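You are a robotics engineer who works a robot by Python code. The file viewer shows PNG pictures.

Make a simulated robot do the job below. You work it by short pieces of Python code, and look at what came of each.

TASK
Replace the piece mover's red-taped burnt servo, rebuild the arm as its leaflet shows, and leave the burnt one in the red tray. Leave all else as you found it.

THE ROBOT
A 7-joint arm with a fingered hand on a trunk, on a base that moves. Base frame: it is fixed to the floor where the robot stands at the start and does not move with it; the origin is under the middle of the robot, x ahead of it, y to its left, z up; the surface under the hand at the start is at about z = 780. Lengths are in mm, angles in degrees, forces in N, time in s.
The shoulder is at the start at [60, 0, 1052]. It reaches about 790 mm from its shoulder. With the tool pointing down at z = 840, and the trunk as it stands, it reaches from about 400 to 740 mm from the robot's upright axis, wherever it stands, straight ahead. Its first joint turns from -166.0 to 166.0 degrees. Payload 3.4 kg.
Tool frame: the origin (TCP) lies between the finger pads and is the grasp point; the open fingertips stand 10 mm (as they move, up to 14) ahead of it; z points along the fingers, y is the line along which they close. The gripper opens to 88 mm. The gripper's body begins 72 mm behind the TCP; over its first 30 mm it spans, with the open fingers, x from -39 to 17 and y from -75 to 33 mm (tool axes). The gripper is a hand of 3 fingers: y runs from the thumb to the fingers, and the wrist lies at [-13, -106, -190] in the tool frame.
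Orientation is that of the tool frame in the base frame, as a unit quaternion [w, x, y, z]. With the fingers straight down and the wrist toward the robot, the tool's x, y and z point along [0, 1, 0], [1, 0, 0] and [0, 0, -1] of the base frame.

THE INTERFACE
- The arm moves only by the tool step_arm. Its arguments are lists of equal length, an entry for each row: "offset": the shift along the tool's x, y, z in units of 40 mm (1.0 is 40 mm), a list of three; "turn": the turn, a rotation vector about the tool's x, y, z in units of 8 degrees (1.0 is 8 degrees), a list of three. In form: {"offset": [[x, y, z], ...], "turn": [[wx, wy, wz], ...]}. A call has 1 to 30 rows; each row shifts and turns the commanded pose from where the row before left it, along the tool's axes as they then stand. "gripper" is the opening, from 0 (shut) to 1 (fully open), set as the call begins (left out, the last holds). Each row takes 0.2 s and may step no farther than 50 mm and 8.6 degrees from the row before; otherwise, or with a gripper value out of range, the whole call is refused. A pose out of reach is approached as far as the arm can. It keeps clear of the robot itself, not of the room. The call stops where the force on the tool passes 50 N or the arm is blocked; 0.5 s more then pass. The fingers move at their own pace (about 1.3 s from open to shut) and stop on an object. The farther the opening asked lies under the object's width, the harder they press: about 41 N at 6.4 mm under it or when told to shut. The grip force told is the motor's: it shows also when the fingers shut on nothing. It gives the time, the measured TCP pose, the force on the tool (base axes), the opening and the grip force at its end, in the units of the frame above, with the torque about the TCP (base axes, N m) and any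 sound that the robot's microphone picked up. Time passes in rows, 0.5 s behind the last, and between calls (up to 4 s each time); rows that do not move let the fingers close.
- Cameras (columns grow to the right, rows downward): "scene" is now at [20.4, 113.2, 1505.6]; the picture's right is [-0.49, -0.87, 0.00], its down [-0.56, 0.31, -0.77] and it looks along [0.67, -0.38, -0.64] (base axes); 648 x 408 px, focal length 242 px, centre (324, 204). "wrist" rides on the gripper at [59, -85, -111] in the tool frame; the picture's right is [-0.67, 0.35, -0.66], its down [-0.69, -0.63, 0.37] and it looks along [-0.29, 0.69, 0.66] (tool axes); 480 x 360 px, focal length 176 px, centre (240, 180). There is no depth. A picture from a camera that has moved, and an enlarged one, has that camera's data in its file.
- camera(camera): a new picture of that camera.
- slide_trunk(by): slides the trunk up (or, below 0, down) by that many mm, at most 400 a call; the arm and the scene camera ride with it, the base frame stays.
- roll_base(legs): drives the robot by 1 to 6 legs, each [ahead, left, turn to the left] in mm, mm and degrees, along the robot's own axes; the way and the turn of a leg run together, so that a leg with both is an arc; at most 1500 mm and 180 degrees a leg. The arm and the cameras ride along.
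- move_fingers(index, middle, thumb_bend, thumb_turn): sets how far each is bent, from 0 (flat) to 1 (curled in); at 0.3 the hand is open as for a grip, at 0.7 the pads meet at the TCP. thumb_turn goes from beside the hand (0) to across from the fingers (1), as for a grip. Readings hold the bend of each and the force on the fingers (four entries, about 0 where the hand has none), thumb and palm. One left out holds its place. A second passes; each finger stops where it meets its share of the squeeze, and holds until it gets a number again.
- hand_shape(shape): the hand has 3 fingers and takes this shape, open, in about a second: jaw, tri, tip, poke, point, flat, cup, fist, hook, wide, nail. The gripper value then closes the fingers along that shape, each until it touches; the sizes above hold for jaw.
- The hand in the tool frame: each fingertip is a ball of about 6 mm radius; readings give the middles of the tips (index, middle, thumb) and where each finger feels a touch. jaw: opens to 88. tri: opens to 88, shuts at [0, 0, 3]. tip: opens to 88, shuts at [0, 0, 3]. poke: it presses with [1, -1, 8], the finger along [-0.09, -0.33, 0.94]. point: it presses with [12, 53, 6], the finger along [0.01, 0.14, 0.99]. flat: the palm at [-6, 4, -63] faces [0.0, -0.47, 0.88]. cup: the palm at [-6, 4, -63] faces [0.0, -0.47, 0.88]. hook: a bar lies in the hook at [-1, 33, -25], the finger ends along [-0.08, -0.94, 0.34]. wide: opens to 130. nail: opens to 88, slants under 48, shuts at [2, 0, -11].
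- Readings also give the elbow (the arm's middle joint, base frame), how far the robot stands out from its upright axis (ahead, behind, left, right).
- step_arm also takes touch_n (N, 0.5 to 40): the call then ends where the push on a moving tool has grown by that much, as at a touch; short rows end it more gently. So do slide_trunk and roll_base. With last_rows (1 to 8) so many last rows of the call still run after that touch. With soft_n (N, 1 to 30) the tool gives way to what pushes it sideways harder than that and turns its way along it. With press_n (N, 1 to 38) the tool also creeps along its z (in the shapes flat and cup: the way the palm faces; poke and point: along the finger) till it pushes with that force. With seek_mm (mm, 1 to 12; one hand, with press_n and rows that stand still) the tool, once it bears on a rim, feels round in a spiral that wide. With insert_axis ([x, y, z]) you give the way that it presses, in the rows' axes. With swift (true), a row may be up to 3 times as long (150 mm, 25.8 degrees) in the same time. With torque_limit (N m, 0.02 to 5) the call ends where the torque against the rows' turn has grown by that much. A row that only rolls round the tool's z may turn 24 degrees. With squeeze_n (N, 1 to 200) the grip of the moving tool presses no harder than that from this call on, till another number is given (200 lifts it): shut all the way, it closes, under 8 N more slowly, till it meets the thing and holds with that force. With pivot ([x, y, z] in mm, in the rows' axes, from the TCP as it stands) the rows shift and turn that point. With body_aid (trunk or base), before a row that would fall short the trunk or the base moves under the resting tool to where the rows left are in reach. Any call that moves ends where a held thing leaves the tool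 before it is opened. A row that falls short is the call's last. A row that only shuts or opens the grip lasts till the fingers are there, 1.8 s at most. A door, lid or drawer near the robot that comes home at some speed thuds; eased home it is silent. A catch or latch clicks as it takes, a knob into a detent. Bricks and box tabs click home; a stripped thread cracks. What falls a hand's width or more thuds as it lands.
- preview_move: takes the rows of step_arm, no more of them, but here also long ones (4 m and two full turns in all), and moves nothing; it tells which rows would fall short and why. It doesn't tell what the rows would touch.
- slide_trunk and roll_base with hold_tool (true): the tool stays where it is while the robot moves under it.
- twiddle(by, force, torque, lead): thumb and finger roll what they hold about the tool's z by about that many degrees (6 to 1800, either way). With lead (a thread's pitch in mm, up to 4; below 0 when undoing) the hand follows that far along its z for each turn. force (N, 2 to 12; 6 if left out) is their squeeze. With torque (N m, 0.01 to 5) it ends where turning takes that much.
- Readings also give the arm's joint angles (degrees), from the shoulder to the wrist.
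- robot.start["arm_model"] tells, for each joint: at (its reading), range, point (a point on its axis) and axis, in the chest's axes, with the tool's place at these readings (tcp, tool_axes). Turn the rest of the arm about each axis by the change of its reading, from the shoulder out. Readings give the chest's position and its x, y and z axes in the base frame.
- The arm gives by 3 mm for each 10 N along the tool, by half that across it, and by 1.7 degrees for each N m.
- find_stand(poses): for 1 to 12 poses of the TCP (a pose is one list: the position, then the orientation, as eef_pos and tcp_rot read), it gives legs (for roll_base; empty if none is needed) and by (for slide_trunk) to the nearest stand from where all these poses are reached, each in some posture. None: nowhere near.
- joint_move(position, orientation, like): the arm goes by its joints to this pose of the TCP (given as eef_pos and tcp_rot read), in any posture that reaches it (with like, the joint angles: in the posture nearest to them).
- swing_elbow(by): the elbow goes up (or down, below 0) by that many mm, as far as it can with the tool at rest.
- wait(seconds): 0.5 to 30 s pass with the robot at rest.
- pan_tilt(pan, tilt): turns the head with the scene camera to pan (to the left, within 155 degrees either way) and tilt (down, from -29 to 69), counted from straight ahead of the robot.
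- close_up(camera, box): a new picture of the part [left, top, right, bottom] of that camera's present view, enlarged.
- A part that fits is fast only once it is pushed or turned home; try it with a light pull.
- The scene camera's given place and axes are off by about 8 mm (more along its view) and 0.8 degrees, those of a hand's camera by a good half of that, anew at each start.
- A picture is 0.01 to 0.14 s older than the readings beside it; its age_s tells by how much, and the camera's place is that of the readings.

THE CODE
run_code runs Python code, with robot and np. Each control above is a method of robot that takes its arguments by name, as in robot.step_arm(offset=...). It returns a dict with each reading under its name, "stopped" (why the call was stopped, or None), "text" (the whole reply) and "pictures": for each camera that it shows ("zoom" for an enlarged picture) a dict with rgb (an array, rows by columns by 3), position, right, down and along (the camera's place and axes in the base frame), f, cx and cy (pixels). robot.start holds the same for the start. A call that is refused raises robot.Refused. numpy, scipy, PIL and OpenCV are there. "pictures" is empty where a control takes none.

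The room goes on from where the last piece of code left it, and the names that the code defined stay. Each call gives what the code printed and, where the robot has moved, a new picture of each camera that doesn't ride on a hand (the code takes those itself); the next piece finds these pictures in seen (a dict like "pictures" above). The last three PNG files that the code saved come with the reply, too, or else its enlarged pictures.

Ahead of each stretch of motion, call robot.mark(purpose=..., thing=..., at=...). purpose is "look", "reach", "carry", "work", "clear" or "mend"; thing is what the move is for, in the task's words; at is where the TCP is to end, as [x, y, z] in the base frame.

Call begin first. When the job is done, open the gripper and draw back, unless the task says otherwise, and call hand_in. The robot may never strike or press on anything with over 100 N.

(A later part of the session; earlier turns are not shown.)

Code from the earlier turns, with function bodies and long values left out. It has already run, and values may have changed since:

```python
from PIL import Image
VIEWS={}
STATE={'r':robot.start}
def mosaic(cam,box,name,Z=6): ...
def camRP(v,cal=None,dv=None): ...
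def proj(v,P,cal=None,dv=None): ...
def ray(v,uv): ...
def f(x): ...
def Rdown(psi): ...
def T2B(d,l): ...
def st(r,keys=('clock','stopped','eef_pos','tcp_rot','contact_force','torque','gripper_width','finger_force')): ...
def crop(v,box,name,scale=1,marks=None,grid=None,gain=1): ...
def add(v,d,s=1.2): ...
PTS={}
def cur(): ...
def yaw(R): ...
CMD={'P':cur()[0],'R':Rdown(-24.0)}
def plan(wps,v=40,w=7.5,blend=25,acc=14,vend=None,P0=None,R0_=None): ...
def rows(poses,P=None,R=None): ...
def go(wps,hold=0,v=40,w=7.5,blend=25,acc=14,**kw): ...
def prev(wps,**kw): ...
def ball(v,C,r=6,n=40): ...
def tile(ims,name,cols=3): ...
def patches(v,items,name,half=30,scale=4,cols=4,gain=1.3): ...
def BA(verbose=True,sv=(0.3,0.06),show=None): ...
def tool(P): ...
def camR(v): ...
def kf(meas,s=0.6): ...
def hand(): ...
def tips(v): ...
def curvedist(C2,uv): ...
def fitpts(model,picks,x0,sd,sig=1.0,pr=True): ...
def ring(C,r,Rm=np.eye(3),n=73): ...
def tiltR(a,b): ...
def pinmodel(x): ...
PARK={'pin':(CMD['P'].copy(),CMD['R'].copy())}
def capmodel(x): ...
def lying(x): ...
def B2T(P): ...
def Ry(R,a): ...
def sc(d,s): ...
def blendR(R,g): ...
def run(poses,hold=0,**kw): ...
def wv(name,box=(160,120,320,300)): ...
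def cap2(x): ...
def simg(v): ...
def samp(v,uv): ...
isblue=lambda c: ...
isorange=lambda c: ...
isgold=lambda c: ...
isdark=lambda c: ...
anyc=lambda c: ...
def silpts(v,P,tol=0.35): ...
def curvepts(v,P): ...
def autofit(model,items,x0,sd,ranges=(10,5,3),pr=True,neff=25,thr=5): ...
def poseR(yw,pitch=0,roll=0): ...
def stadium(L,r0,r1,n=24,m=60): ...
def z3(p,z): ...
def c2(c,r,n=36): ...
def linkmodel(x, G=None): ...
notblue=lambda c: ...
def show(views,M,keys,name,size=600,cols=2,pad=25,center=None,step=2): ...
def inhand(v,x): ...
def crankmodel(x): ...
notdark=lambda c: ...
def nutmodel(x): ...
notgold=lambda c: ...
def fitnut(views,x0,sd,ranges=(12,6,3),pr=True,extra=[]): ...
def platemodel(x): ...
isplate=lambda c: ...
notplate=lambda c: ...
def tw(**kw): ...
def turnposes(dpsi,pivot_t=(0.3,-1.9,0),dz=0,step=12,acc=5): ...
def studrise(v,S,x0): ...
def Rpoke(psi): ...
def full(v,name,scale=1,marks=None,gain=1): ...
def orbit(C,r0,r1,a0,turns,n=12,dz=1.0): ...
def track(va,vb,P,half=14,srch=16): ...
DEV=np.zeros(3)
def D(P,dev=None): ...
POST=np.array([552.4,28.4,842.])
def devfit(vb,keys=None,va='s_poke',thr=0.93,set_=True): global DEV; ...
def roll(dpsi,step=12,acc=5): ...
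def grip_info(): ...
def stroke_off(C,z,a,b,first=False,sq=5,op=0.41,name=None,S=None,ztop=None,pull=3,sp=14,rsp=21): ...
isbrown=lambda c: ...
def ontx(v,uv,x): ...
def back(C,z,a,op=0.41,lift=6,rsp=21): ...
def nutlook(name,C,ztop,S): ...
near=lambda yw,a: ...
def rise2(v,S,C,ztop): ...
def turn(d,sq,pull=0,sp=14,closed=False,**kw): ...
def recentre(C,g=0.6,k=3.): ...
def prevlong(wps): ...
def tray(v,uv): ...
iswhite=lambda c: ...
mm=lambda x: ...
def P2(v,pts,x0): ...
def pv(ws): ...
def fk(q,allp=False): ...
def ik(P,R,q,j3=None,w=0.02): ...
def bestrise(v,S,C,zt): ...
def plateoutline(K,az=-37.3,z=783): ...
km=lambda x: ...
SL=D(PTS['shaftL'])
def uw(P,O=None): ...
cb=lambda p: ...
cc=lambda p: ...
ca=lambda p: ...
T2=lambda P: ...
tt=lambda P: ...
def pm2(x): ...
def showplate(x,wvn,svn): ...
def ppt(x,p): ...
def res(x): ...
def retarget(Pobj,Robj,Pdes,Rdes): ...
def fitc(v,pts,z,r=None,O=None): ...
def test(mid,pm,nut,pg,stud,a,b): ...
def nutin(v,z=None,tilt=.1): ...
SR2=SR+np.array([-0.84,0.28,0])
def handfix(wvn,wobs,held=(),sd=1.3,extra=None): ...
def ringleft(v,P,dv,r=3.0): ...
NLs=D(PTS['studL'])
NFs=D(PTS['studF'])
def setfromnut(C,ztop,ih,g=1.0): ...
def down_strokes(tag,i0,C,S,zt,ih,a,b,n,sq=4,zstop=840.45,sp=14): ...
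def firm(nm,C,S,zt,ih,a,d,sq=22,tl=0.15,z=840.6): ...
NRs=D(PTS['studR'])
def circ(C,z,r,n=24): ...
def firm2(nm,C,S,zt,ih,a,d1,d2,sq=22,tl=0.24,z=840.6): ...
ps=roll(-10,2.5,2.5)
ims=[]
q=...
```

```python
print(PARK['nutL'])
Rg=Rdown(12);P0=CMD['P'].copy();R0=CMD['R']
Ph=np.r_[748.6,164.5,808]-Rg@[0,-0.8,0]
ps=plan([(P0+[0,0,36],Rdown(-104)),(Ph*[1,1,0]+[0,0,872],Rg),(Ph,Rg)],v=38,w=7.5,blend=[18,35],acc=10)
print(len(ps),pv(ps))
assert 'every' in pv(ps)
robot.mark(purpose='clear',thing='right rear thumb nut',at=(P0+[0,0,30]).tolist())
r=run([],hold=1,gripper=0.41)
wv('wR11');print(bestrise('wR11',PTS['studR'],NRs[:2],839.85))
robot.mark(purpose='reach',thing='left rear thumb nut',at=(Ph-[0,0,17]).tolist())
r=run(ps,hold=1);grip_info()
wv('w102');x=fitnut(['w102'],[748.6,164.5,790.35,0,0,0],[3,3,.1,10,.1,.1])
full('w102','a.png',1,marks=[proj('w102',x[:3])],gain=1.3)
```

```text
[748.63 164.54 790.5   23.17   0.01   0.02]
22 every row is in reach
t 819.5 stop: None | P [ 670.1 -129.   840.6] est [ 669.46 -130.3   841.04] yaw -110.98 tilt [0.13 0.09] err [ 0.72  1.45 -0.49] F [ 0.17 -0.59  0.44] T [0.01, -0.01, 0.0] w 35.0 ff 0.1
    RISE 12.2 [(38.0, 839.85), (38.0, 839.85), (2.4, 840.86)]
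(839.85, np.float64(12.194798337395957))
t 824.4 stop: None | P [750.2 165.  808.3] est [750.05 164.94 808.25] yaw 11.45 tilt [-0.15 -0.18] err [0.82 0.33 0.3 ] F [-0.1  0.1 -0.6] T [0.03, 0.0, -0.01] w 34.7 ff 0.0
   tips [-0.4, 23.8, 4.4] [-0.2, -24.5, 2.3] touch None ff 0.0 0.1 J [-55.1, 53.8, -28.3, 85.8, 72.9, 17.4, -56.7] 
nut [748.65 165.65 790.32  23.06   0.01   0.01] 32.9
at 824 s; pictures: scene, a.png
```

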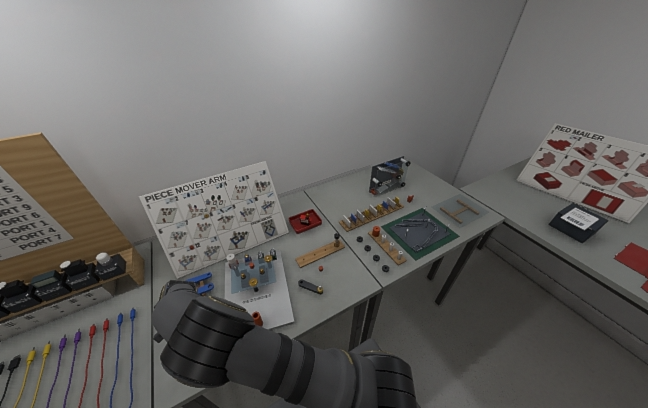

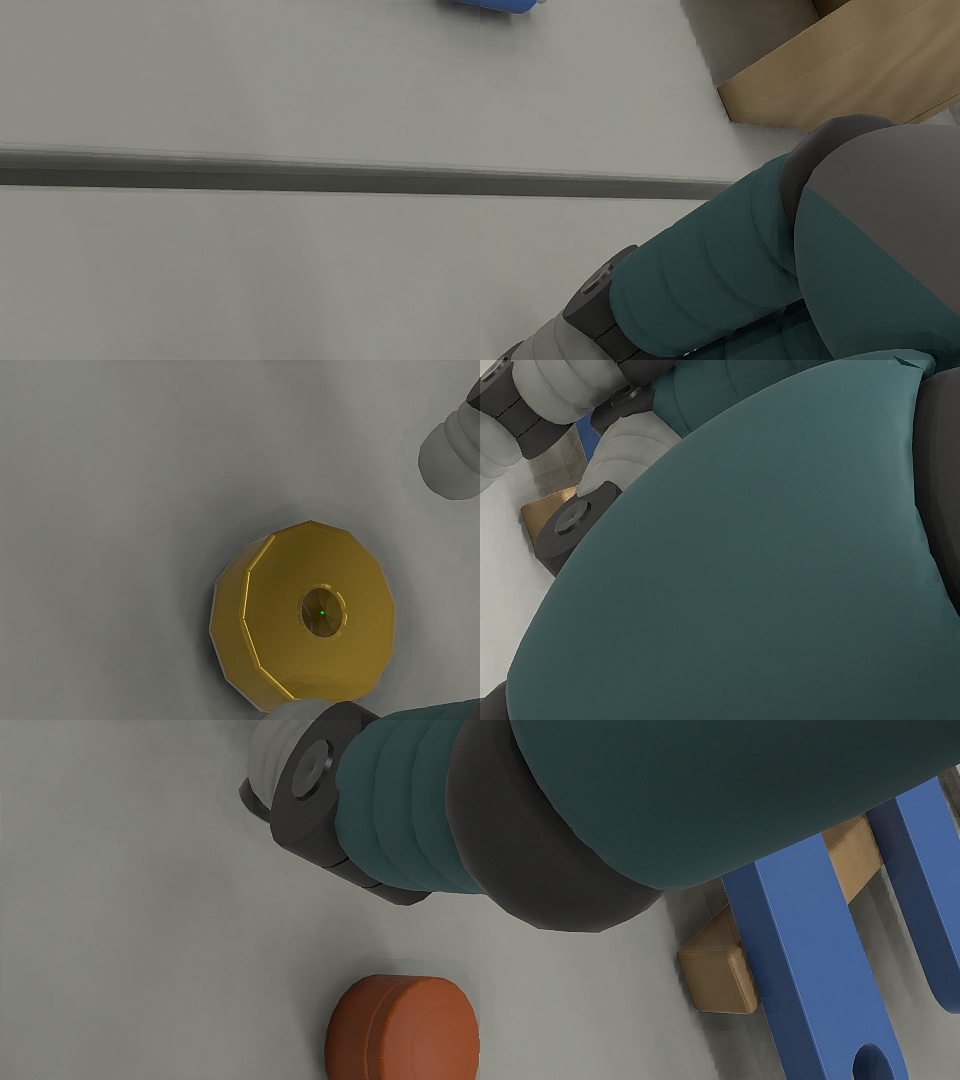

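```python
Pg=np.r_[x[:2],791.1]-Rg@[0,-0.8,0]
r=go([(Pg,Rg)],v=9,acc=5,touch_n=3)
r=run([],hold=3,gripper=0,squeeze_n=3.6);grip_info()
wv('w103');xx,ih=nutin('w103',790.35);print(ih)
q=proj('w103',xx[:3]);crop('w103',(q[0]-160,q[1]-160,q[0]+160,q[1]+160),'a.png',2.5,gain=1.3)
R62=Rdown(62);Ph=np.r_[NLs[:2],860.5]-R62@np.r_[ih[:2],0];P0=CMD['P'].copy()
ps=plan([(P0+[0,0,60],Rg),((P0*.4+Ph*.6)*[1,1,0]+[0,0,876],Rdown(45)),(Ph*[1,1,0]+[0,0,872],R62),(Ph,R62)],v=36,w=7.5,blend=[30,20,8],acc=10)
print(len(ps),pv(ps))
sv=dict(CMD);CMD['P'],CMD['R']=ps[-1][0]-[0,0,15],R62;p2=turnposes(-163,step=16,acc=16);CMD.update(sv)
print(len(p2),pv(ps+p2) if len(ps+p2)<=30 else '')
```

```text
t 825.8 stop: None | P [749.5 165.3 790.4] est [749.45 165.65 790.88] yaw 12.02 tilt [ 0.25 -0.06] err [ 0.07 -0.52 -0.7 ] F [-0.3  0.3 -0.2] T [-0.01, 0.0, 0.0] w 34.7 ff 0.1
t 827.1 stop: None | P [749.4 165.3 790.4] est [749.44 165.57 790.76] yaw 12.02 tilt [ 0.25 -0.06] err [-0.05 -0.35 -0.48] F [-0.13  0.03  0.11] T [-0.02, -0.01, -0.03] w 17.0 ff 3.3
  >> ['touch: [[-0.5, 10.8, 4.4], -, [-0.7, -14.8, 3.4]]']
   tips [-0.7, 13.8, 3.5] [-0.1, -18.9, 3.3] touch [[-0.5, 10.8, 4.4], None, [-0.7, -14.8, 3.4]] ff 3.9 0.1 J [-51.8, 55.1, -23.4, 85.6, 77.7, 14.4, -64.0] 
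nut [746.93 163.88 790.34  23.05   0.01   0.  ] 24.8
[-1.26 -2.8   0.65]
13 every row is in reach
11 every row is in reach
at 827 s; pictures: scene, a.png
```

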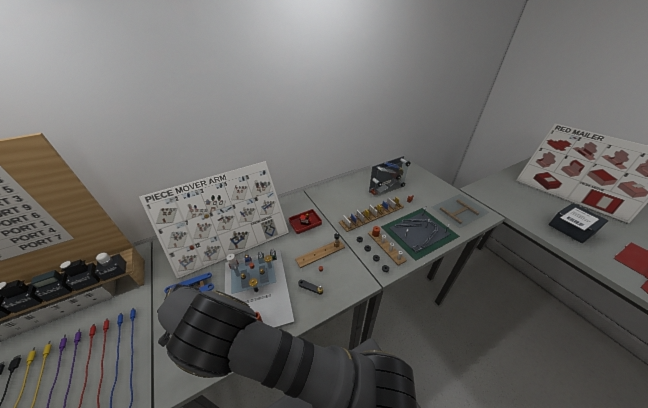

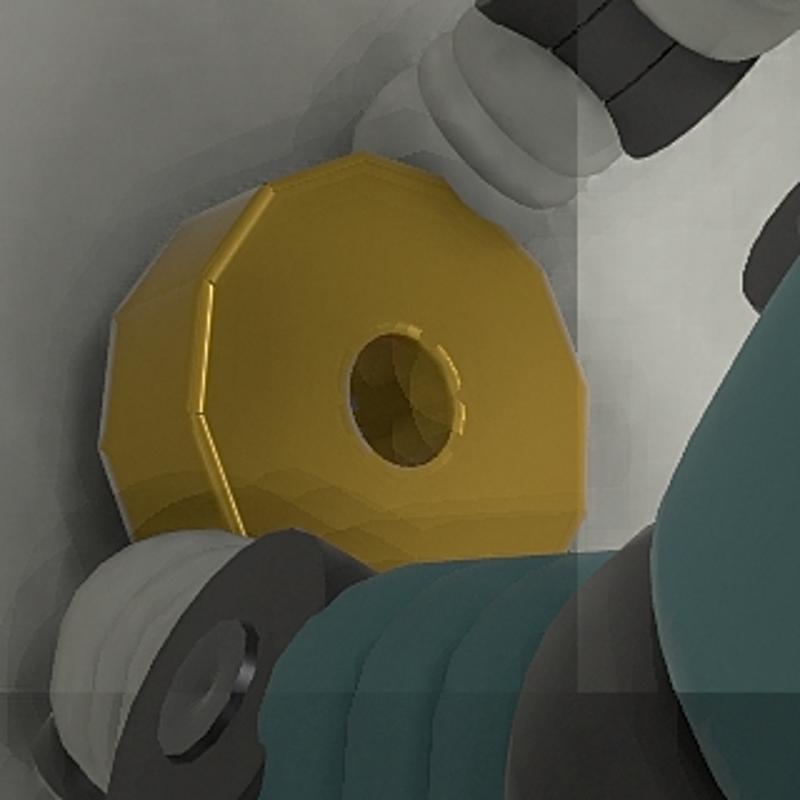

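```python
robot.mark(purpose='carry',thing='left rear thumb nut',at=(Ph-[0,0,16]).tolist())
r=run(ps,hold=1);grip_info()
wv('w104');xx,ih=nutin('w104');print(ih)
mosaic('scene',[216,220,324,288],'s104')
full('w104','a.png',1,marks=[proj('w104',np.r_[NLs[:2],828.3]),(proj('w104',np.r_[NLs[:2],838]),(255,0,0))],gain=1.3)
q=proj('w104',np.r_[NLs[:2],828.3])
A=crop('w104',(q[0]-80,q[1]-80,q[0]+80,q[1]+80),None,4,marks=[proj('w104',circ(NLs,828.3,3)),(proj('w104',circ(NLs,828.3,4)),(255,0,0))],gain=1.5,grid=20)
q=proj('s104',xx[:3]);B=crop('s104',(q[0]-40,q[1]-30,q[0]+40,q[1]+50),None,8,marks=[q,(proj('s104',circ(xx,xx[2],13.2)),(255,0,0)),(proj('s104',circ(NLs,828.3,3)),(0,255,255))],gain=1.3,grid=10)
Image.fromarray(np.hstack([A[:630,:630],B[:630,:630]])).save('b.png');print(xx,NLs,q)
```

```text
t 830.5 stop: None | P [737.5 -40.3 860. ] est [737.05 -40.14 860.15] yaw 61.87 tilt [-0.11  0.03] err [ 1.49 -0.53 -0.5 ] F [ 0.9 -0.3 -0.4] T [-0.01, 0.01, 0.01] w 17.9 ff 3.5
  >> ['touch: [[-1.3, 9.7, 3.8], -, [-1.3, -15.1, 2.8]]']
   tips [-0.7, 13.8, 3.5] [-0.4, -19.9, 3.3] touch [[-1.3, 9.7, 3.8], None, [-1.3, -15.1, 2.8]] ff 4.1 0.0 J [-15.8, 61.9, -23.9, 56.6, 62.3, 71.8, -106.7] 
nut [737.09 -44.34 859.15  13.41   0.01   0.  ] 39.8
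[-1.85 -2.99  1.1 ]
[737.09 -44.34 859.15  13.41   0.01   0.  ] [735.82 -42.84 841.99] [102.69 253.  ]
at 830 s; pictures: scene, a.png, b.png
```

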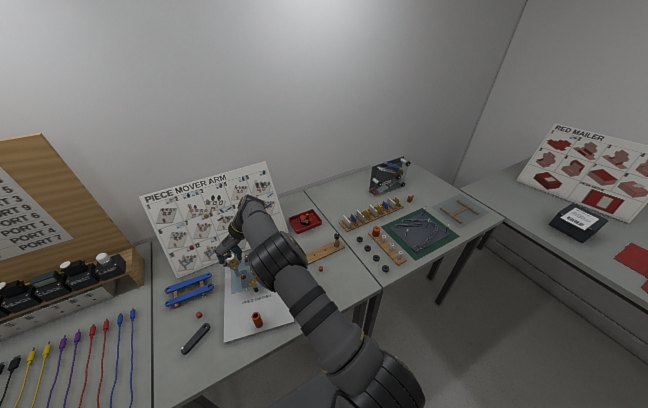

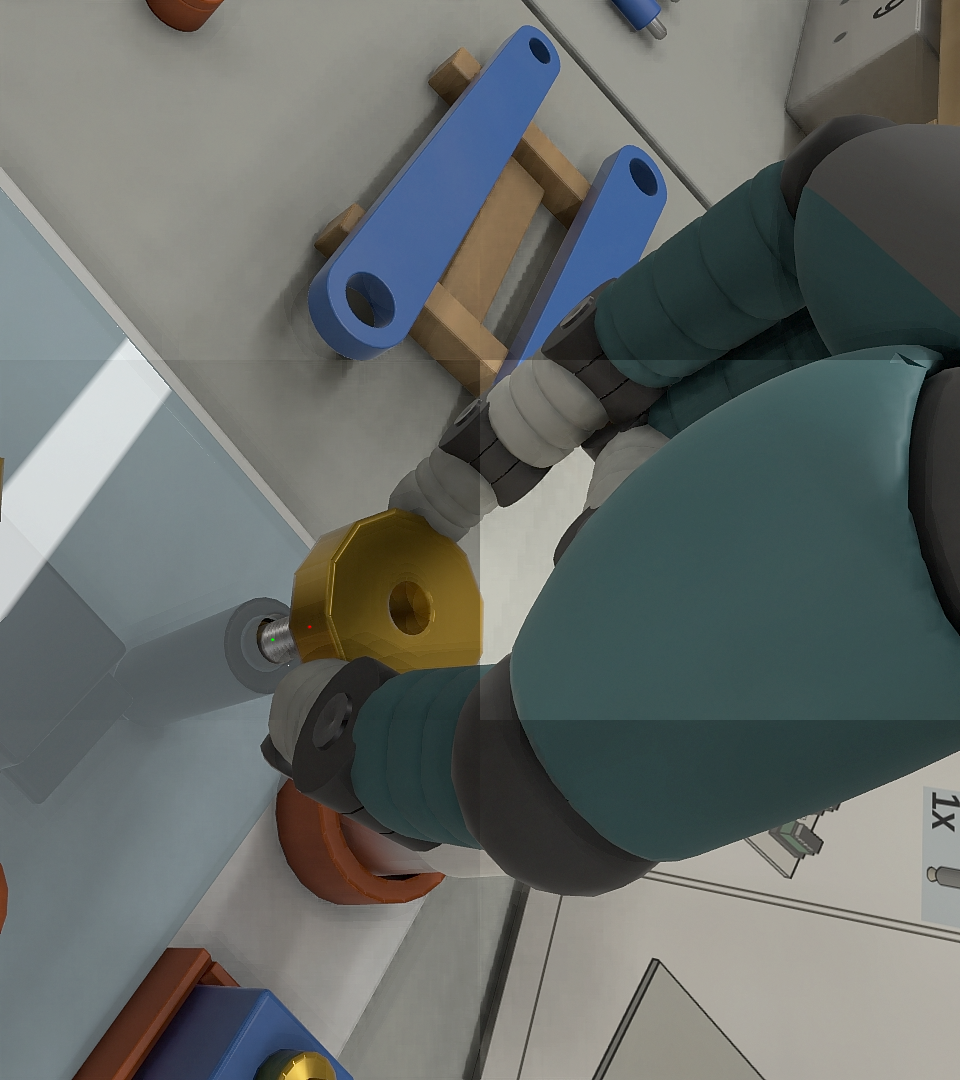

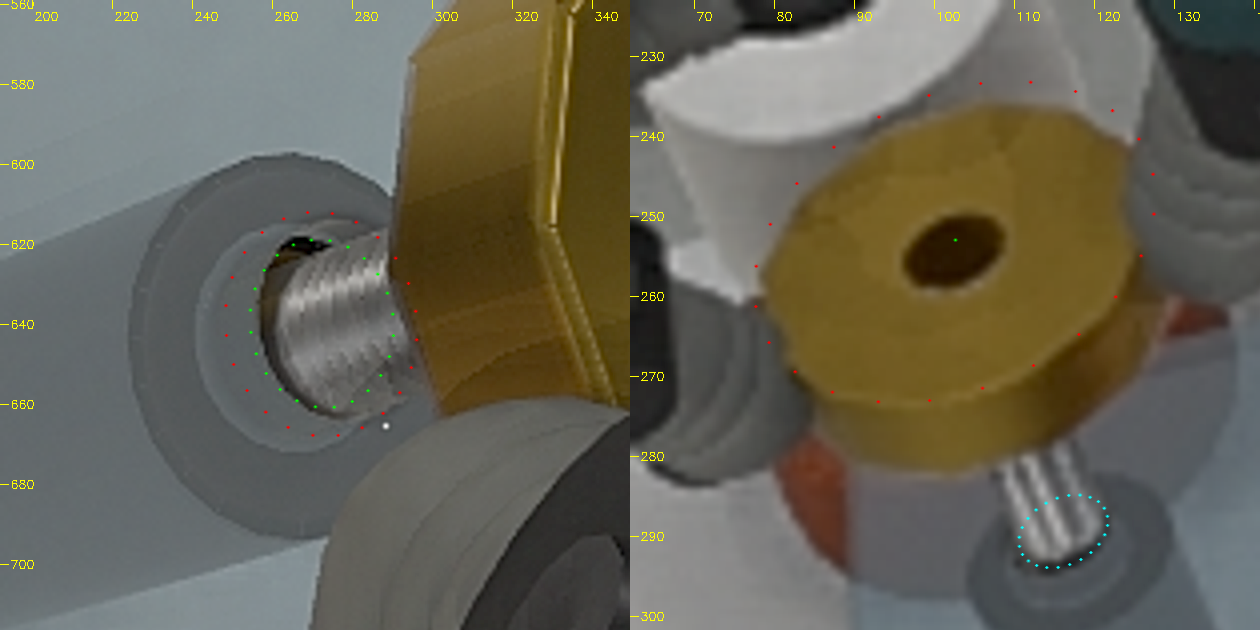

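```python
q=proj('w104',np.r_[NLs[:2],828.3]);print(q)
d=handfix('w104',[(np.r_[NLs[:2],828.3],q+[5.5,2.7])],[(xx[:3],'s104',np.array([102.5,254.4]))])
CMD['P']=CMD['P']+d[:3];CMD['var']=0.15**2
Pn=xx[:3]+d[:3];dl=np.r_[NLs[:2],843.8]-Pn;P0=CMD['P'].copy();print(Pn,dl)
assert np.linalg.norm(dl[:2])<4
ps=[(P0+dl*[min(1,f*3),min(1,f*3),f],R62) for f in (.12,.28,.45,.62,.78,.92,1)]
r=run(ps,hold=1,touch_n=2);grip_info()
wv('w105');xx,ih=nutin('w105');print(ih, bestrise('w105',PTS['studL'],NLs[:2],843.8))
q=proj('w105',np.r_[NLs[:2],842]);crop('w105',(q[0]-180,q[1]-130,q[0]+130,q[1]+130),'a.png',3,gain=1.3)
```

```text
[272.7  639.76]
fix [-0.41  0.47 -0.46 -0.02  0.06  0.  ] [-0.3  0.1  0.3  0.1 -0.3  0.4 -0.4 -0.2  0.5  0. ]
[736.68 -43.87 858.69] [ -0.86   1.03 -14.89]
t 832.3 stop: None | P [733.8 -40.6 846.8] est [735.47 -39.41 845.02] yaw 61.87 tilt [-0.25 -0.06] err [-1.8  -1.28  1.92] F [-1.3 -0.3  0.7] T [0.02, 0.01, 0.04] w 16.2 ff 4.0
  >> ['touch: [[-0.9, 10.0, 3.9], -, [-0.5, -15.1, 3.1]]']
   tips [-0.7, 13.8, 3.5] [0.9, -18.8, 3.4] touch [[-0.9, 10.0, 3.9], None, [-0.5, -15.1, 3.1]] ff 3.2 0.1 J [-15.7, 63.0, -23.2, 57.4, 62.6, 70.3, -108.0] 
nut [735.99 -43.02 844.24  11.83   0.01  -0.  ] 36.4
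    RISE 11.8 [(72.5, 843.67), (72.7, 843.67), (72.2, 843.7)]
[-2.19 -2.92  0.78] (843.67, np.float64(11.798552793023022))
at 832 s; pictures: scene, a.png
```

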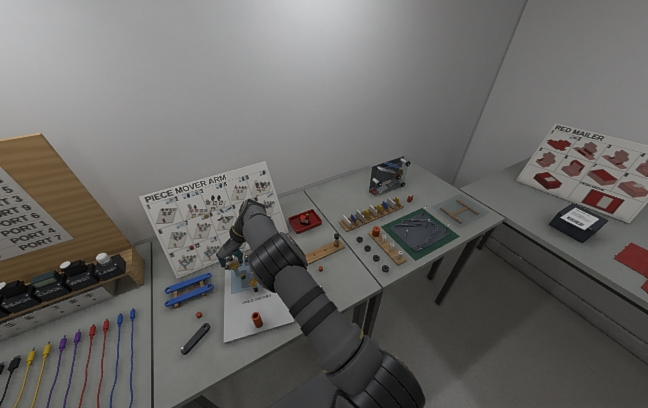

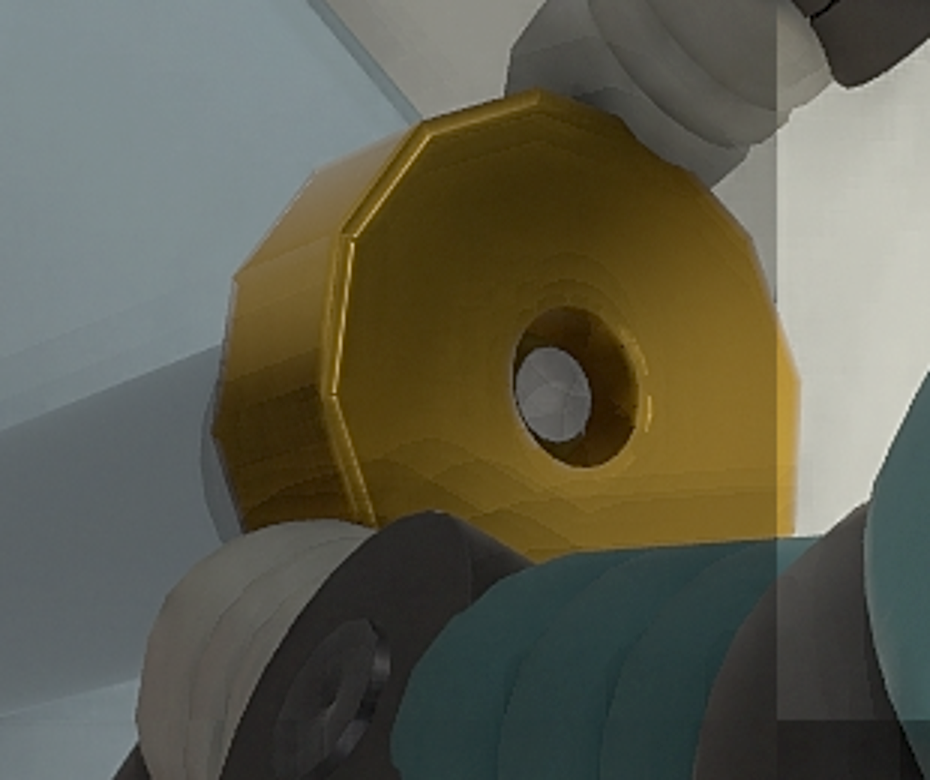

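```python
robot.mark(purpose='work',thing='left rear thumb nut',at=[NLs[0],NLs[1],841])
setfromnut(NLs,843.7,ih)
ps=turnposes(-165,pivot_t=(ih[0]*.8,ih[1]*.85,0),dz=-0.8,step=8.4)
print(len(ps),pv(ps))
assert 'every' in pv(ps)
r=run(ps,torque_limit=0.3);grip_info()
wv('w106');zt,yw=bestrise('w106',PTS['studL'],NLs[:2],843.3);xx,ih=nutin('w106');print(ih)
q=proj('w106',np.r_[NLs[:2],842]);crop('w106',(q[0]-180,q[1]-130,q[0]+130,q[1]+130),'a.png',3,gain=1.3)
```

```text
21 every row is in reach
t 837.0 stop: None | P [737.7 -46.2 845. ] est [736.78 -45.06 843.68] yaw -103.44 tilt [-0.04 -0.34] err [ 0.92 -1.14  1.32] F [ 3.9 -1.6 -1.1] T [0.03, -0.02, 0.02] w 18.3 ff 3.6
  >> ['touch: [[-0.4, 10.0, 3.4], -, [0.1, -15.0, 3.3]]']
   tips [-0.7, 13.8, 3.5] [1.0, -20.1, 3.4] touch [[-0.4, 10.0, 3.4], None, [0.1, -15.0, 3.3]] ff 5.2 0.1 J [-50.0, 88.9, -81.9, 45.3, 46.1, 82.6, 88.7] 
    RISE 3.5 [(76.5, 843.3), (76.5, 843.3), (32.7, 843.85)]
nut [737.17 -42.83 843.57   3.64  -0.01   0.  ] 30.6
[-1.02 -3.26  0.86]
at 837 s; pictures: scene, a.png
```

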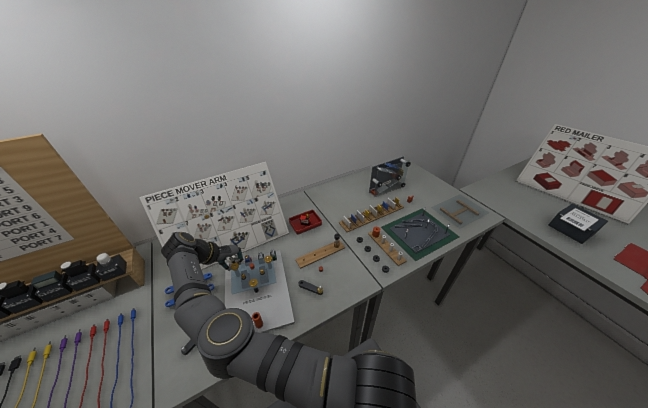

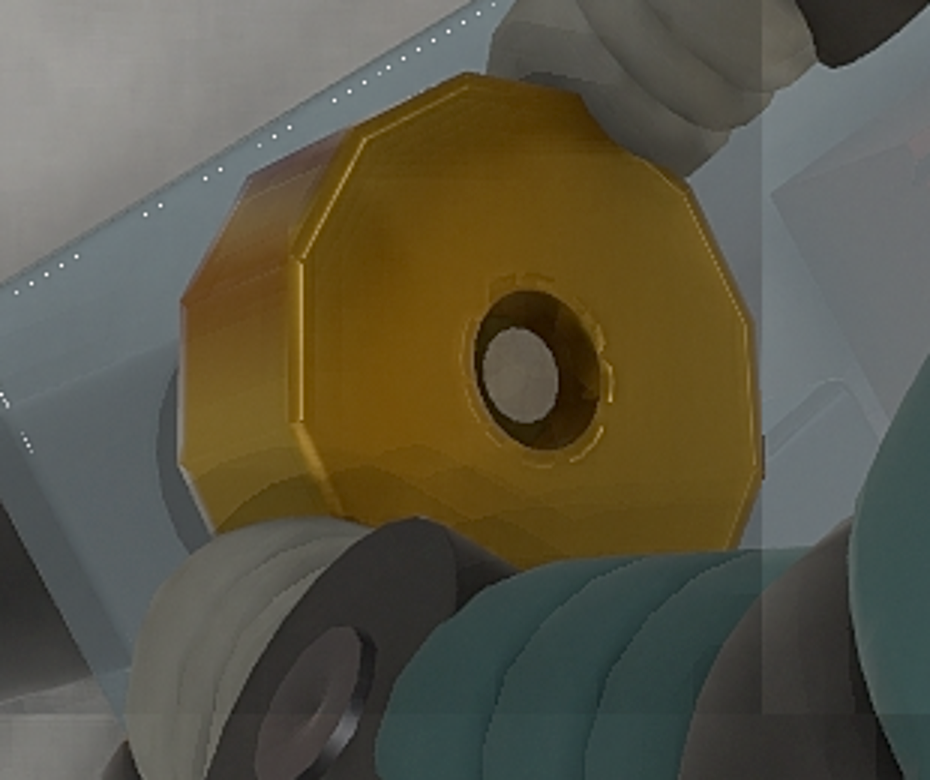

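```python
i,zt,ih=down_strokes('wM',0,NLs[:2],PTS['studL'],zt,ih,62,-103,4,zstop=840.1)
```

```text
t 840.4 stop: None | P [735.6 -42.9 843.8] est [735.76 -42.85 843.73] yaw 61.87 tilt [-0.17  0.28] err [-0.22 -0.06  0.1 ] F [-0.7 -0.3  0.5] T [0.0, -0.05, -0.01] w 36.3 ff 0.0
t 841.8 stop: None | P [735.5 -43.1 843.5] est [735.75 -42.86 843.72] yaw 61.87 tilt [-0.17  0.28] err [-0.26 -0.25 -0.23] F [-0.11  0.02  0.23] T [0.0, 0.02, 0.02] w 21.6 ff 3.9
  >> ['touch: [[0.1, 11.6, 2.9], -, [0.1, -13.0, 2.0]]']
t 845.2 stop: None | P [735.2 -42.6 844.1] est [735.61 -42.79 843.82] yaw -103.10 tilt [0.01 0.11] err [-0.55  0.26  0.38] F [-2.  -0.8  0.9] T [-0.03, -0.02, 0.06] w 19.9 ff 3.7
  >> ['touch: [[0.8, 13.4, 4.7], -, [1.8, -11.8, 2.7]]']
   tips [0.3, 17.6, 4.1] [0.0, -16.6, 2.6] touch [[0.8, 13.4, 4.7], None, [1.8, -11.8, 2.7]] ff 4.4 0.0 J [-50.4, 88.1, -81.2, 45.8, 45.5, 82.6, 88.3] 
    RISE 24.3 [(91.3, 842.76), (91.3, 842.77), (20.5, 843.74)]
nut [736.16 -42.96 842.84  24.47  -0.    -0.  ] 31.5
    ih [0.28 0.01 0.99] dz -0.53 0
t 848.5 stop: None | P [735.8 -43.6 843. ] est [735.81 -43.03 843.13] yaw 61.98 tilt [ 0.22 -0.06] err [-0.02 -0.76 -0.17] F [-0.8  0.6  0. ] T [0.0, -0.02, -0.04] w 33.5 ff 0.0
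t 849.7 stop: None | P [736.1 -43.1 842.7] est [735.83 -43.04 843.11] yaw 61.87 tilt [ 0.22 -0.06] err [ 0.29 -0.07 -0.43] F [0.22 0.45 0.12] T [-0.02, -0.02, 0.01] w 20.9 ff 4.1
  >> ['touch: [[0.6, 12.5, 3.6], -, [-0.8, -13.7, 2.0]]']
t 853.0 stop: None | P [736.1 -43.5 843.3] est [735.83 -43.04 843.11] yaw -103.10 tilt [ 0.19 -0.37] err [ 0.27 -0.46  0.19] F [ 1.  -3.1  0.1] T [-0.04, -0.02, 0.04] w 20.8 ff 3.3
  >> ['touch: [[0.1, 13.2, 3.7], -, [2.1, -11.9, 1.9]]']
   tips [-0.8, 15.1, 4.2] [0.5, -17.1, 1.6] touch [[0.1, 13.2, 3.7], None, [2.1, -11.9, 1.9]] ff 5.5 0.0 J [-51.0, 89.2, -83.1, 46.2, 47.2, 82.8, 88.2] 
    RISE 26.2 [(106.2, 842.35), (106.2, 842.35), (10.7, 843.65)]
nut [736.74 -42.55 842.01  26.23  -0.01  -0.  ] 34.1
    ih [ 0.1  -0.24  1.11] dz -0.42 0
t 856.4 stop: None | P [736.3 -43.6 842.7] est [735.94 -43.03 842.74] yaw 62.23 tilt [-0.03 -0.11] err [ 0.48 -0.76 -0.05] F [1. 1. 0.] T [0.01, -0.02, 0.0] w 37.0 ff 0.0
t 857.9 stop: None | P [736.2 -43.5 842.6] est [735.95 -43.05 842.73] yaw 62.23 tilt [-0.03 -0.11] err [ 0.26 -0.47 -0.14] F [-0.01 -0.05  0.01] T [0.02, -0.01, -0.04] w 21.9 ff 3.9
  >> ['touch: [[-0.5, 13.5, 2.6], -, [0.3, -12.9, 2.0]]']
t 861.4 stop: None | P [736.5 -43.3 843.4] est [736.1  -43.12 842.91] yaw -102.97 tilt [-0.09  0.24] err [ 0.55 -0.25  0.67] F [ 0.  -0.2  1.2] T [-0.01, 0.03, 0.03] w 21.1 ff 3.7
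  >> ['touch: [[-1.1, 13.4, 3.8], -, [0.9, -11.3, 2.0]]']
   tips [0.1, 17.1, 3.9] [0.8, -16.8, 1.1] touch [[-1.1, 13.4, 3.8], None, [0.9, -11.3, 2.0]] ff 3.5 0.0 J [-50.5, 88.0, -81.6, 46.0, 45.9, 82.6, 87.8] 
    RISE 4.0 [(7.8, 840.4), (104.2, 842.03), (104.2, 842.03)]
nut [735.97 -42.62 842.28   4.1   -0.01  -0.  ] 36.7
    ih [-0.29 -0.4   0.73] dz -0.32 0
t 864.6 stop: None | P [736.2 -42.8 843.3] est [735.92 -42.83 842.66] yaw 62.12 tilt [-0.14 -0.08] err [0.38 0.04 0.87] F [ 0.3  0.1 -0.5] T [0.01, 0.0, -0.01] w 36.6 ff 0.0
t 866.3 stop: None | P [736.4 -42.  842.9] est [735.94 -42.79 842.67] yaw 62.12 tilt [-0.14 -0.08] err [0.48 0.83 0.24] F [-0.14 -0.49  0.11] T [-0.03, -0.01, -0.02] w 24.4 ff 4.1
  >> ['touch: [[-0.6, 12.5, 3.2], -, [-1.4, -13.9, 3.0]]']
t 869.6 stop: None | P [736.7 -41.8 843.1] est [736.14 -42.53 842.78] yaw -102.63 tilt [-0.14 -0.22] err [0.76 0.99 0.43] F [ 0.3 -1.2  0.5] T [0.03, 0.0, 0.01] w 22.3 ff 3.1
  >> ['touch: [[0.0, 12.6, 3.1], -, [1.0, -11.8, 1.8]]']
   tips [0.5, 16.8, 2.9] [-0.8, -16.3, 2.0] touch [[0.0, 12.6, 3.1], None, [1.0, -11.8, 1.8]] ff 3.1 0.0 J [-50.8, 87.5, -80.9, 46.3, 44.6, 82.4, 87.8] 
    RISE 11.6 [(18.8, 840.53), (92.4, 841.7), (92.4, 841.7)]
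nut [736.3  -42.83 842.1   13.15  -0.01  -0.  ] 30.0
    ih [0.21 0.24 0.8 ] dz -0.33 0
at 870 s; pictures: scene, a.png
```

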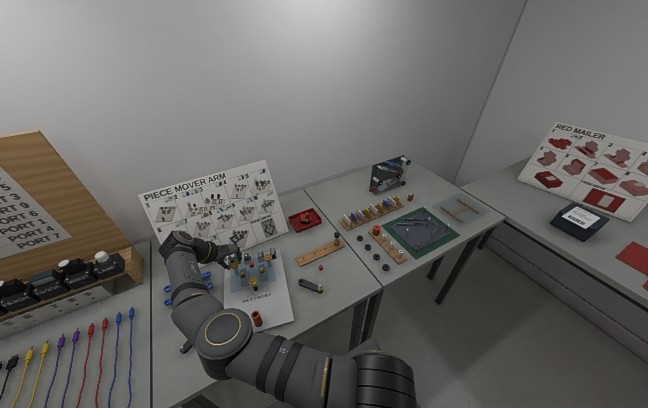

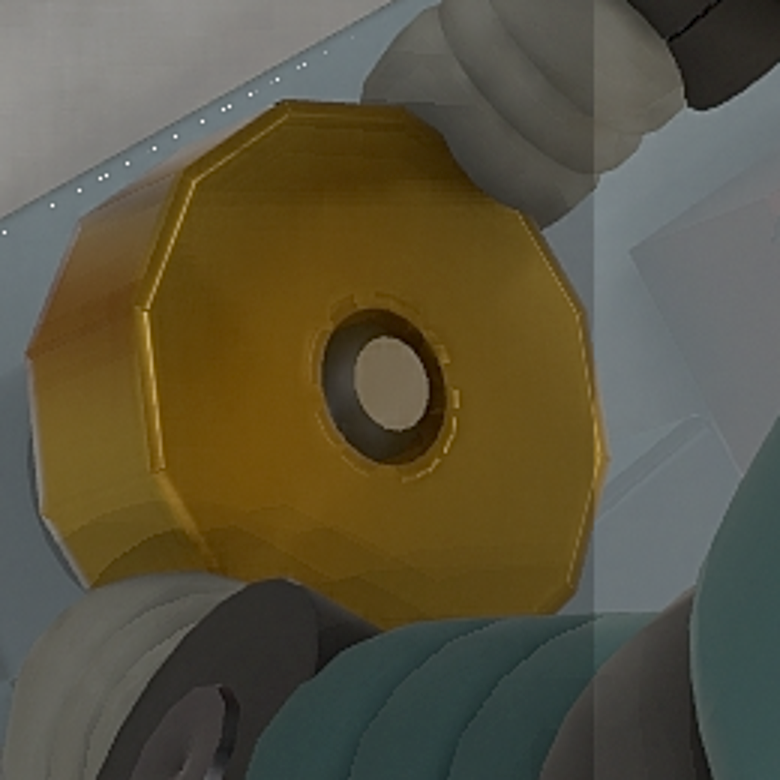

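```python
i,zt,ih=down_strokes('wM',4,NLs[:2],PTS['studL'],zt,ih,62,-103,4,zstop=840.27,sq=4.5)
```

```text
t 872.8 stop: None | P [736.3 -43.2 843.5] est [735.94 -42.93 842.46] yaw 61.98 tilt [-0.03 -0.11] err [ 0.48 -0.36  1.4 ] F [0.8 0.5 0.1] T [-0.03, 0.01, -0.01] w 34.7 ff 0.0
t 874.0 stop: None | P [736.5 -42.9 843.2] est [735.97 -42.93 842.5 ] yaw 61.87 tilt [ 0.08 -0.14] err [0.56 0.03 0.74] F [0.56 0.49 0.07] T [0.0, 0.01, -0.01] w 19.6 ff 4.4
  >> ['touch: [[1.1, 12.9, 4.1], -, [-1.2, -12.8, 3.2]]']
t 877.4 stop: None | P [735.6 -43.8 843.2] est [735.87 -43.16 842.68] yaw -102.86 tilt [-0.1   0.13] err [-0.37 -0.87  0.7 ] F [-0.4 -1.8  1. ] T [0.0, -0.03, 0.02] w 18.5 ff 3.6
  >> ['touch: [[-0.7, 13.3, 4.6], -, [0.2, -11.7, 1.9]]']
   tips [0.3, 16.9, 4.0] [0.5, -16.9, 1.8] touch [[-0.7, 13.3, 4.6], None, [0.2, -11.7, 1.9]] ff 3.8 0.0 J [-50.2, 87.5, -80.3, 45.6, 44.3, 82.4, 88.4] 
    RISE 17.9 [(23.7, 840.43), (81.3, 841.23), (81.3, 841.23)]
nut [735.72 -42.8  841.22  17.55   0.    -0.01] 26.0
    ih [-0.54 -0.25  1.43] dz -0.47 0
t 880.5 stop: None | P [735.6 -43.  843.4] est [735.76 -42.88 842.09] yaw 61.87 tilt [0. 0.] err [-0.22 -0.16  1.77] F [0.1 0.1 0.5] T [-0.01, 0.01, 0.02] w 35.5 ff 0.0
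t 882.1 stop: None | P [735.5 -43.3 843.1] est [735.75 -42.9  842.13] yaw 61.76 tilt [-0.03 -0.11] err [-0.26 -0.42  1.01] F [ 0.24 -0.45  0.16] T [0.0, 0.01, -0.01] w 21.2 ff 4.4
  >> ['touch: [[0.7, 12.7, 3.1], -, [-0.8, -13.1, 2.3]]']
t 885.5 stop: None | P [735.6 -42.3 841.9] est [735.71 -42.74 842.07] yaw -103.21 tilt [-0.01 -0.11] err [-0.15  0.6  -0.23] F [-0.9  1.2  0.5] T [-0.01, 0.01, 0.04] w 21.0 ff 4.9
  >> ['touch: [[-0.1, 12.8, 3.2], -, [0.0, -11.8, 2.0]]']
   tips [0.5, 16.8, 2.7] [0.7, -16.7, 1.3] touch [[-0.1, 12.8, 3.2], None, [0.0, -11.8, 2.0]] ff 3.9 0.0 J [-50.8, 87.8, -80.8, 46.5, 44.9, 82.1, 88.4] 
    RISE 19.2 [(75.9, 840.91), (75.9, 840.91), (75.7, 840.92)]
nut [735.68 -43.42 841.05  19.26   0.    -0.  ] 33.4
    ih [0.22 0.57 1.  ] dz -0.32 0
t 888.8 stop: None | P [736.6 -44.1 841.2] est [736.02 -43.16 841.28] yaw 62.23 tilt [-0.06  0.25] err [ 0.78 -1.26 -0.11] F [-0.5  0.5  0.2] T [-0.02, 0.02, 0.02] w 35.2 ff 0.1
t 890.0 stop: None | P [736.5 -43.7 841. ] est [736.04 -43.19 841.27] yaw 62.12 tilt [0.08 0.33] err [ 0.48 -0.54 -0.28] F [ 0.01  0.33 -0.2 ] T [-0.02, 0.01, -0.02] w 23.7 ff 4.7
  >> ['touch: [[0.2, 12.7, 3.3], -, [-0.2, -13.4, 1.8]]']
t 893.4 stop: None | P [736.3 -43.9 840.8] est [736.11 -43.37 841.15] yaw -102.86 tilt [-0.01 -0.11] err [ 0.26 -0.71 -0.47] F [-0.3 -0.6 -0.4] T [0.02, -0.01, 0.0] w 22.4 ff 4.7
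  >> ['touch: [[-0.2, 13.2, 2.8], -, [0.4, -11.8, 2.2]]']
   tips [-1.1, 15.9, 3.6] [-0.7, -16.2, 2.7] touch [[-0.2, 13.2, 2.8], None, [0.4, -11.8, 2.2]] ff 4.6 0.1 J [-51.0, 87.7, -80.6, 46.8, 44.7, 81.8, 88.1] 
    RISE 24.0 [(15.1, 839.81), (63.1, 840.51), (63.4, 840.5)]
nut [736.14 -43.29 840.55  -5.04  -0.    -0.  ] 34.8
    ih [0.06 0.05 0.57] dz -0.41 0
t 896.5 stop: None | P [735.2 -43.8 842.1] est [735.66 -43.09 841.21] yaw 62.12 tilt [ 0.22 -0.06] err [-0.62 -0.96  1.2 ] F [ 0.4  0.5 -0.3] T [0.0, -0.01, 0.01] w 36.2 ff 0.1
t 898.0 stop: None | P [735.1 -43.  842. ] est [735.63 -43.08 841.25] yaw 62.12 tilt [ 0.22 -0.06] err [-0.56  0.09  0.79] F [0.05 0.76 0.07] T [-0.01, -0.03, 0.03] w 21.3 ff 4.7
  >> ['touch: [[-1.3, 13.1, 2.8], -, [-0.5, -13.4, 2.2]]']
t 901.5 stop: None | P [735.5 -42.9 841.9] est [735.6  -43.03 841.42] yaw -102.74 tilt [0.03 0.23] err [-0.13  0.18  0.65] F [-0.6 -1.4 -0.1] T [-0.01, -0.04, 0.01] w 19.0 ff 4.3
  >> ['touch: [[0.5, 13.2, 3.4], -, [0.9, -11.3, 3.2]]']
   tips [-0.6, 15.9, 4.3] [-0.3, -17.0, 3.4] touch [[0.5, 13.2, 3.4], None, [0.9, -11.3, 3.2]] ff 4.6 0.0 J [-50.9, 86.7, -80.4, 46.8, 44.2, 82.3, 87.7] 
    RISE 1.9 [(54.5, 840.08), (54.1, 840.08), (54.1, 840.08)]
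nut [735.97 -43.08 840.43  31.42   0.    -0.  ] 36.0
    ih [0.14 0.23 1.02] dz -0.42 0
at 902 s; pictures: scene, a.png
```

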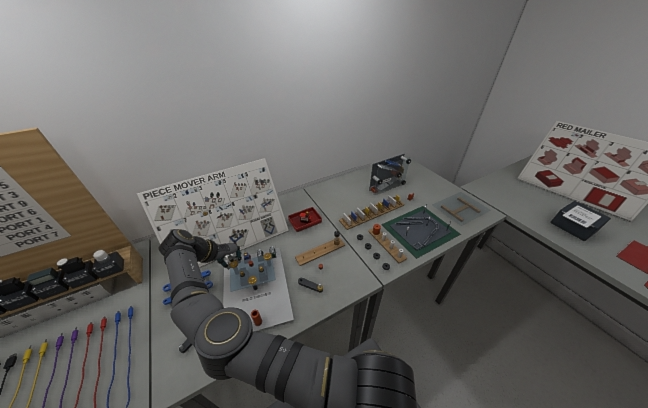

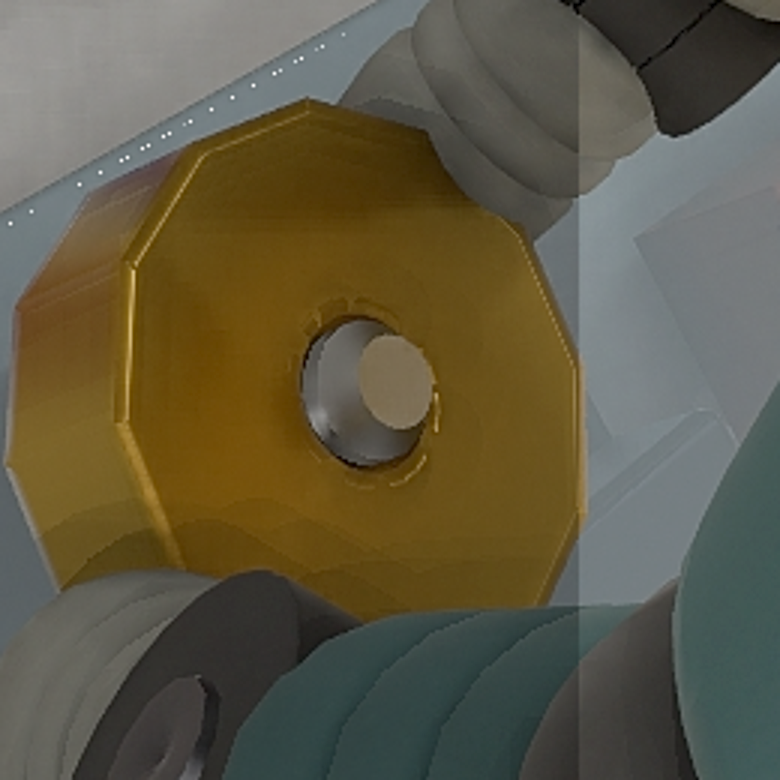

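```python
o=firm2('wM8',NLs[:2],PTS['studL'],zt,ih,62,88,66,tl=0.29);print(o)
```

```text
t 904.7 stop: None | P [734.6 -43.5 841.7] est [735.5  -43.01 840.88] yaw 61.87 tilt [0. 0.] err [-1.22 -0.66  1.1 ] F [-0.4  1.   0.1] T [0.01, 0.0, 0.03] w 34.3 ff 0.0
t 906.6 stop: None | P [734.7 -41.7 840.5] est [735.47 -42.95 840.87] yaw 61.87 tilt [-0.08  0.14] err [-0.8   1.31 -0.38] F [-0.83  1.97 -0.03] T [0.04, -0.01, 0.02] w 15.2 ff 21.5
  >> ['touch: [[0.4, 12.5, 3.1], -, [-0.2, -13.1, 2.2]]']
   tips [0.1, 14.6, 3.6] [1.3, -16.0, 2.9] touch [[0.4, 12.5, 3.1], None, [-0.2, -13.1, 2.2]] ff 22.6 0.0 J [-8.4, 60.7, -9.6, 57.0, 50.4, 66.9, -104.5] 
    RISE 0.7 [(37.8, 840.05), (37.5, 840.07), (37.0, 840.06)]
    start (840.05, np.float64(0.7136277984533762))
t 913.0 stop: stopped in row 28: the held thing left the tool; the commanded pose is now the measured one | P [737.3 -46.7 841. ] est [737.3 -46.7 841. ] yaw -83.23 tilt [ 0.24 -0.1 ] err [ 1.85 -3.81  0.11] F [ 3.4 -3.4  0.2] T [-0.01, 0.01, 0.0] w 6.0 ff 21.9
   tips [1.6, -0.7, 0.1] [9.1, 0.0, -1.0] touch None ff 0.0 0.0 J [-60.7, 82.7, -77.6, 66.4, 44.6, 62.7, 66.0] 
0 None
Traceback (most recent call last):
  File "code201", line 11, in firm2
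    wv(nm);o=bestrise(nm,S,C,839.9)
             ~~~~~~~~^^^^^^^^^^^^^^
  File "code142", line 2, in bestrise
    yw,o=rise2(v,S,C,zt);b=max(o);print('    RISE',round(yw,1),o);return (b[1] if b[0]>15 else zt),yw
         ~~~~~^^^^^^^^^^
  File "code117", line 8, in rise2
    xs=autofit(lambda x:dict(c=np.r_[x[:2],S[2]]+z3(c2([0,0],1.97,24),0)),[(v,'c','curve',anyc,None)],q[:2],[1,1],ranges=(3,2,2),pr=False)
  File "code58", line 43, in autofit
    r=np.concatenate(res(x));w0=np.concatenate([np.full(len(d[2]),d[5]) for d in data])
ValueError: need at least one array to concatenate
at 913 s; pictures: scene, 2172_zoom.png, 2173_zoom.png, 2174_zoom.png
```

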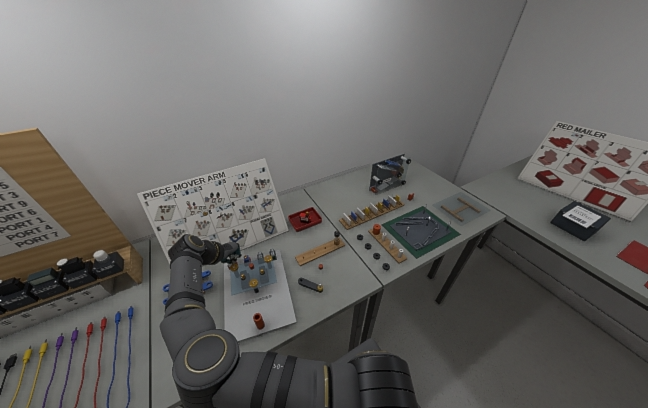

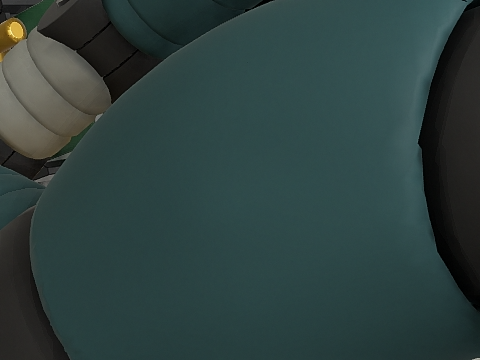

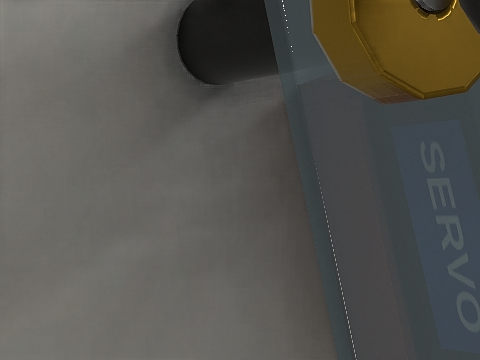

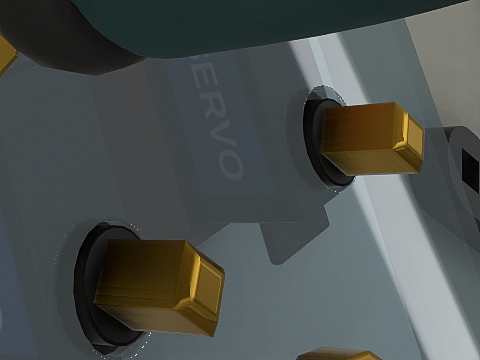

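```python
full('wM8','a.png',1,marks=[proj('wM8',np.r_[NLs[:2],841])],gain=1.3)
mosaic('scene',[160,220,376,356],'s105')
full('s105','b.png',1,gain=1.2,marks=[proj('s105',np.array([NLs,NRs,NFs,SL,SR2,D(POST)]))])
print(DEV);dv=devfit('s105',set_=False)
print(STATE['r']['text'])
```

```text
[-1.14 -1.38 -0.49]
dev [-11.42   3.47   0.9 ] fixed off [0. 0. 0.] 0 {'bFR': np.float64(0.09), 'post': np.float64(0.11), 'txt': np.float64(0.05), 'txt2': np.float64(0.01)}
clock: 913.0
eef_pos: [737.3, -46.7, 841.0]
tcp_rot: [0.001, 0.998, 0.059, 0.002]
contact_force: [3.4, -3.4, 0.2]
torque: [-0.01, 0.01, 0.0]
gripper_width: 6.0
finger_force: 21.9
shape: tip
bend: [0.73, 1.0, 0.68, 0.98]
finger forces: [0.0, 0.0, 0.0, 0.0, 0.0, 0.0]
fingertips: [[1.6, -0.7, 0.1], [-7.1, -2.1, -49.0], [9.1, 0.0, -1.0]]
joint angles: [-60.7, 82.7, -77.6, 66.4, 44.6, 62.7, 66.0]
elbow: [425.3, 173.9, 1070.5]
joints allow a turn about the tool's z of: [30.0, -160.0]
trunk travel left (down, up): [-517.0, 73.0]
robot x, y, heading: [138.2, 68.9, -23.9]
stands out: [625.0, 270.0, 291.0, 273.0]
chest position: [140.6, 69.8, 1043.3]
chest axes: [[0.9139, -0.406, -0.0003], [0.406, 0.9139, -0.0009], [0.0006, 0.0008, 1.0]]
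head pan, tilt: [-29.3, 39.8]
stopped in row 28: the held thing left the tool; the commanded pose is now the measured one
at 913 s; pictures: a.png, b.png
```

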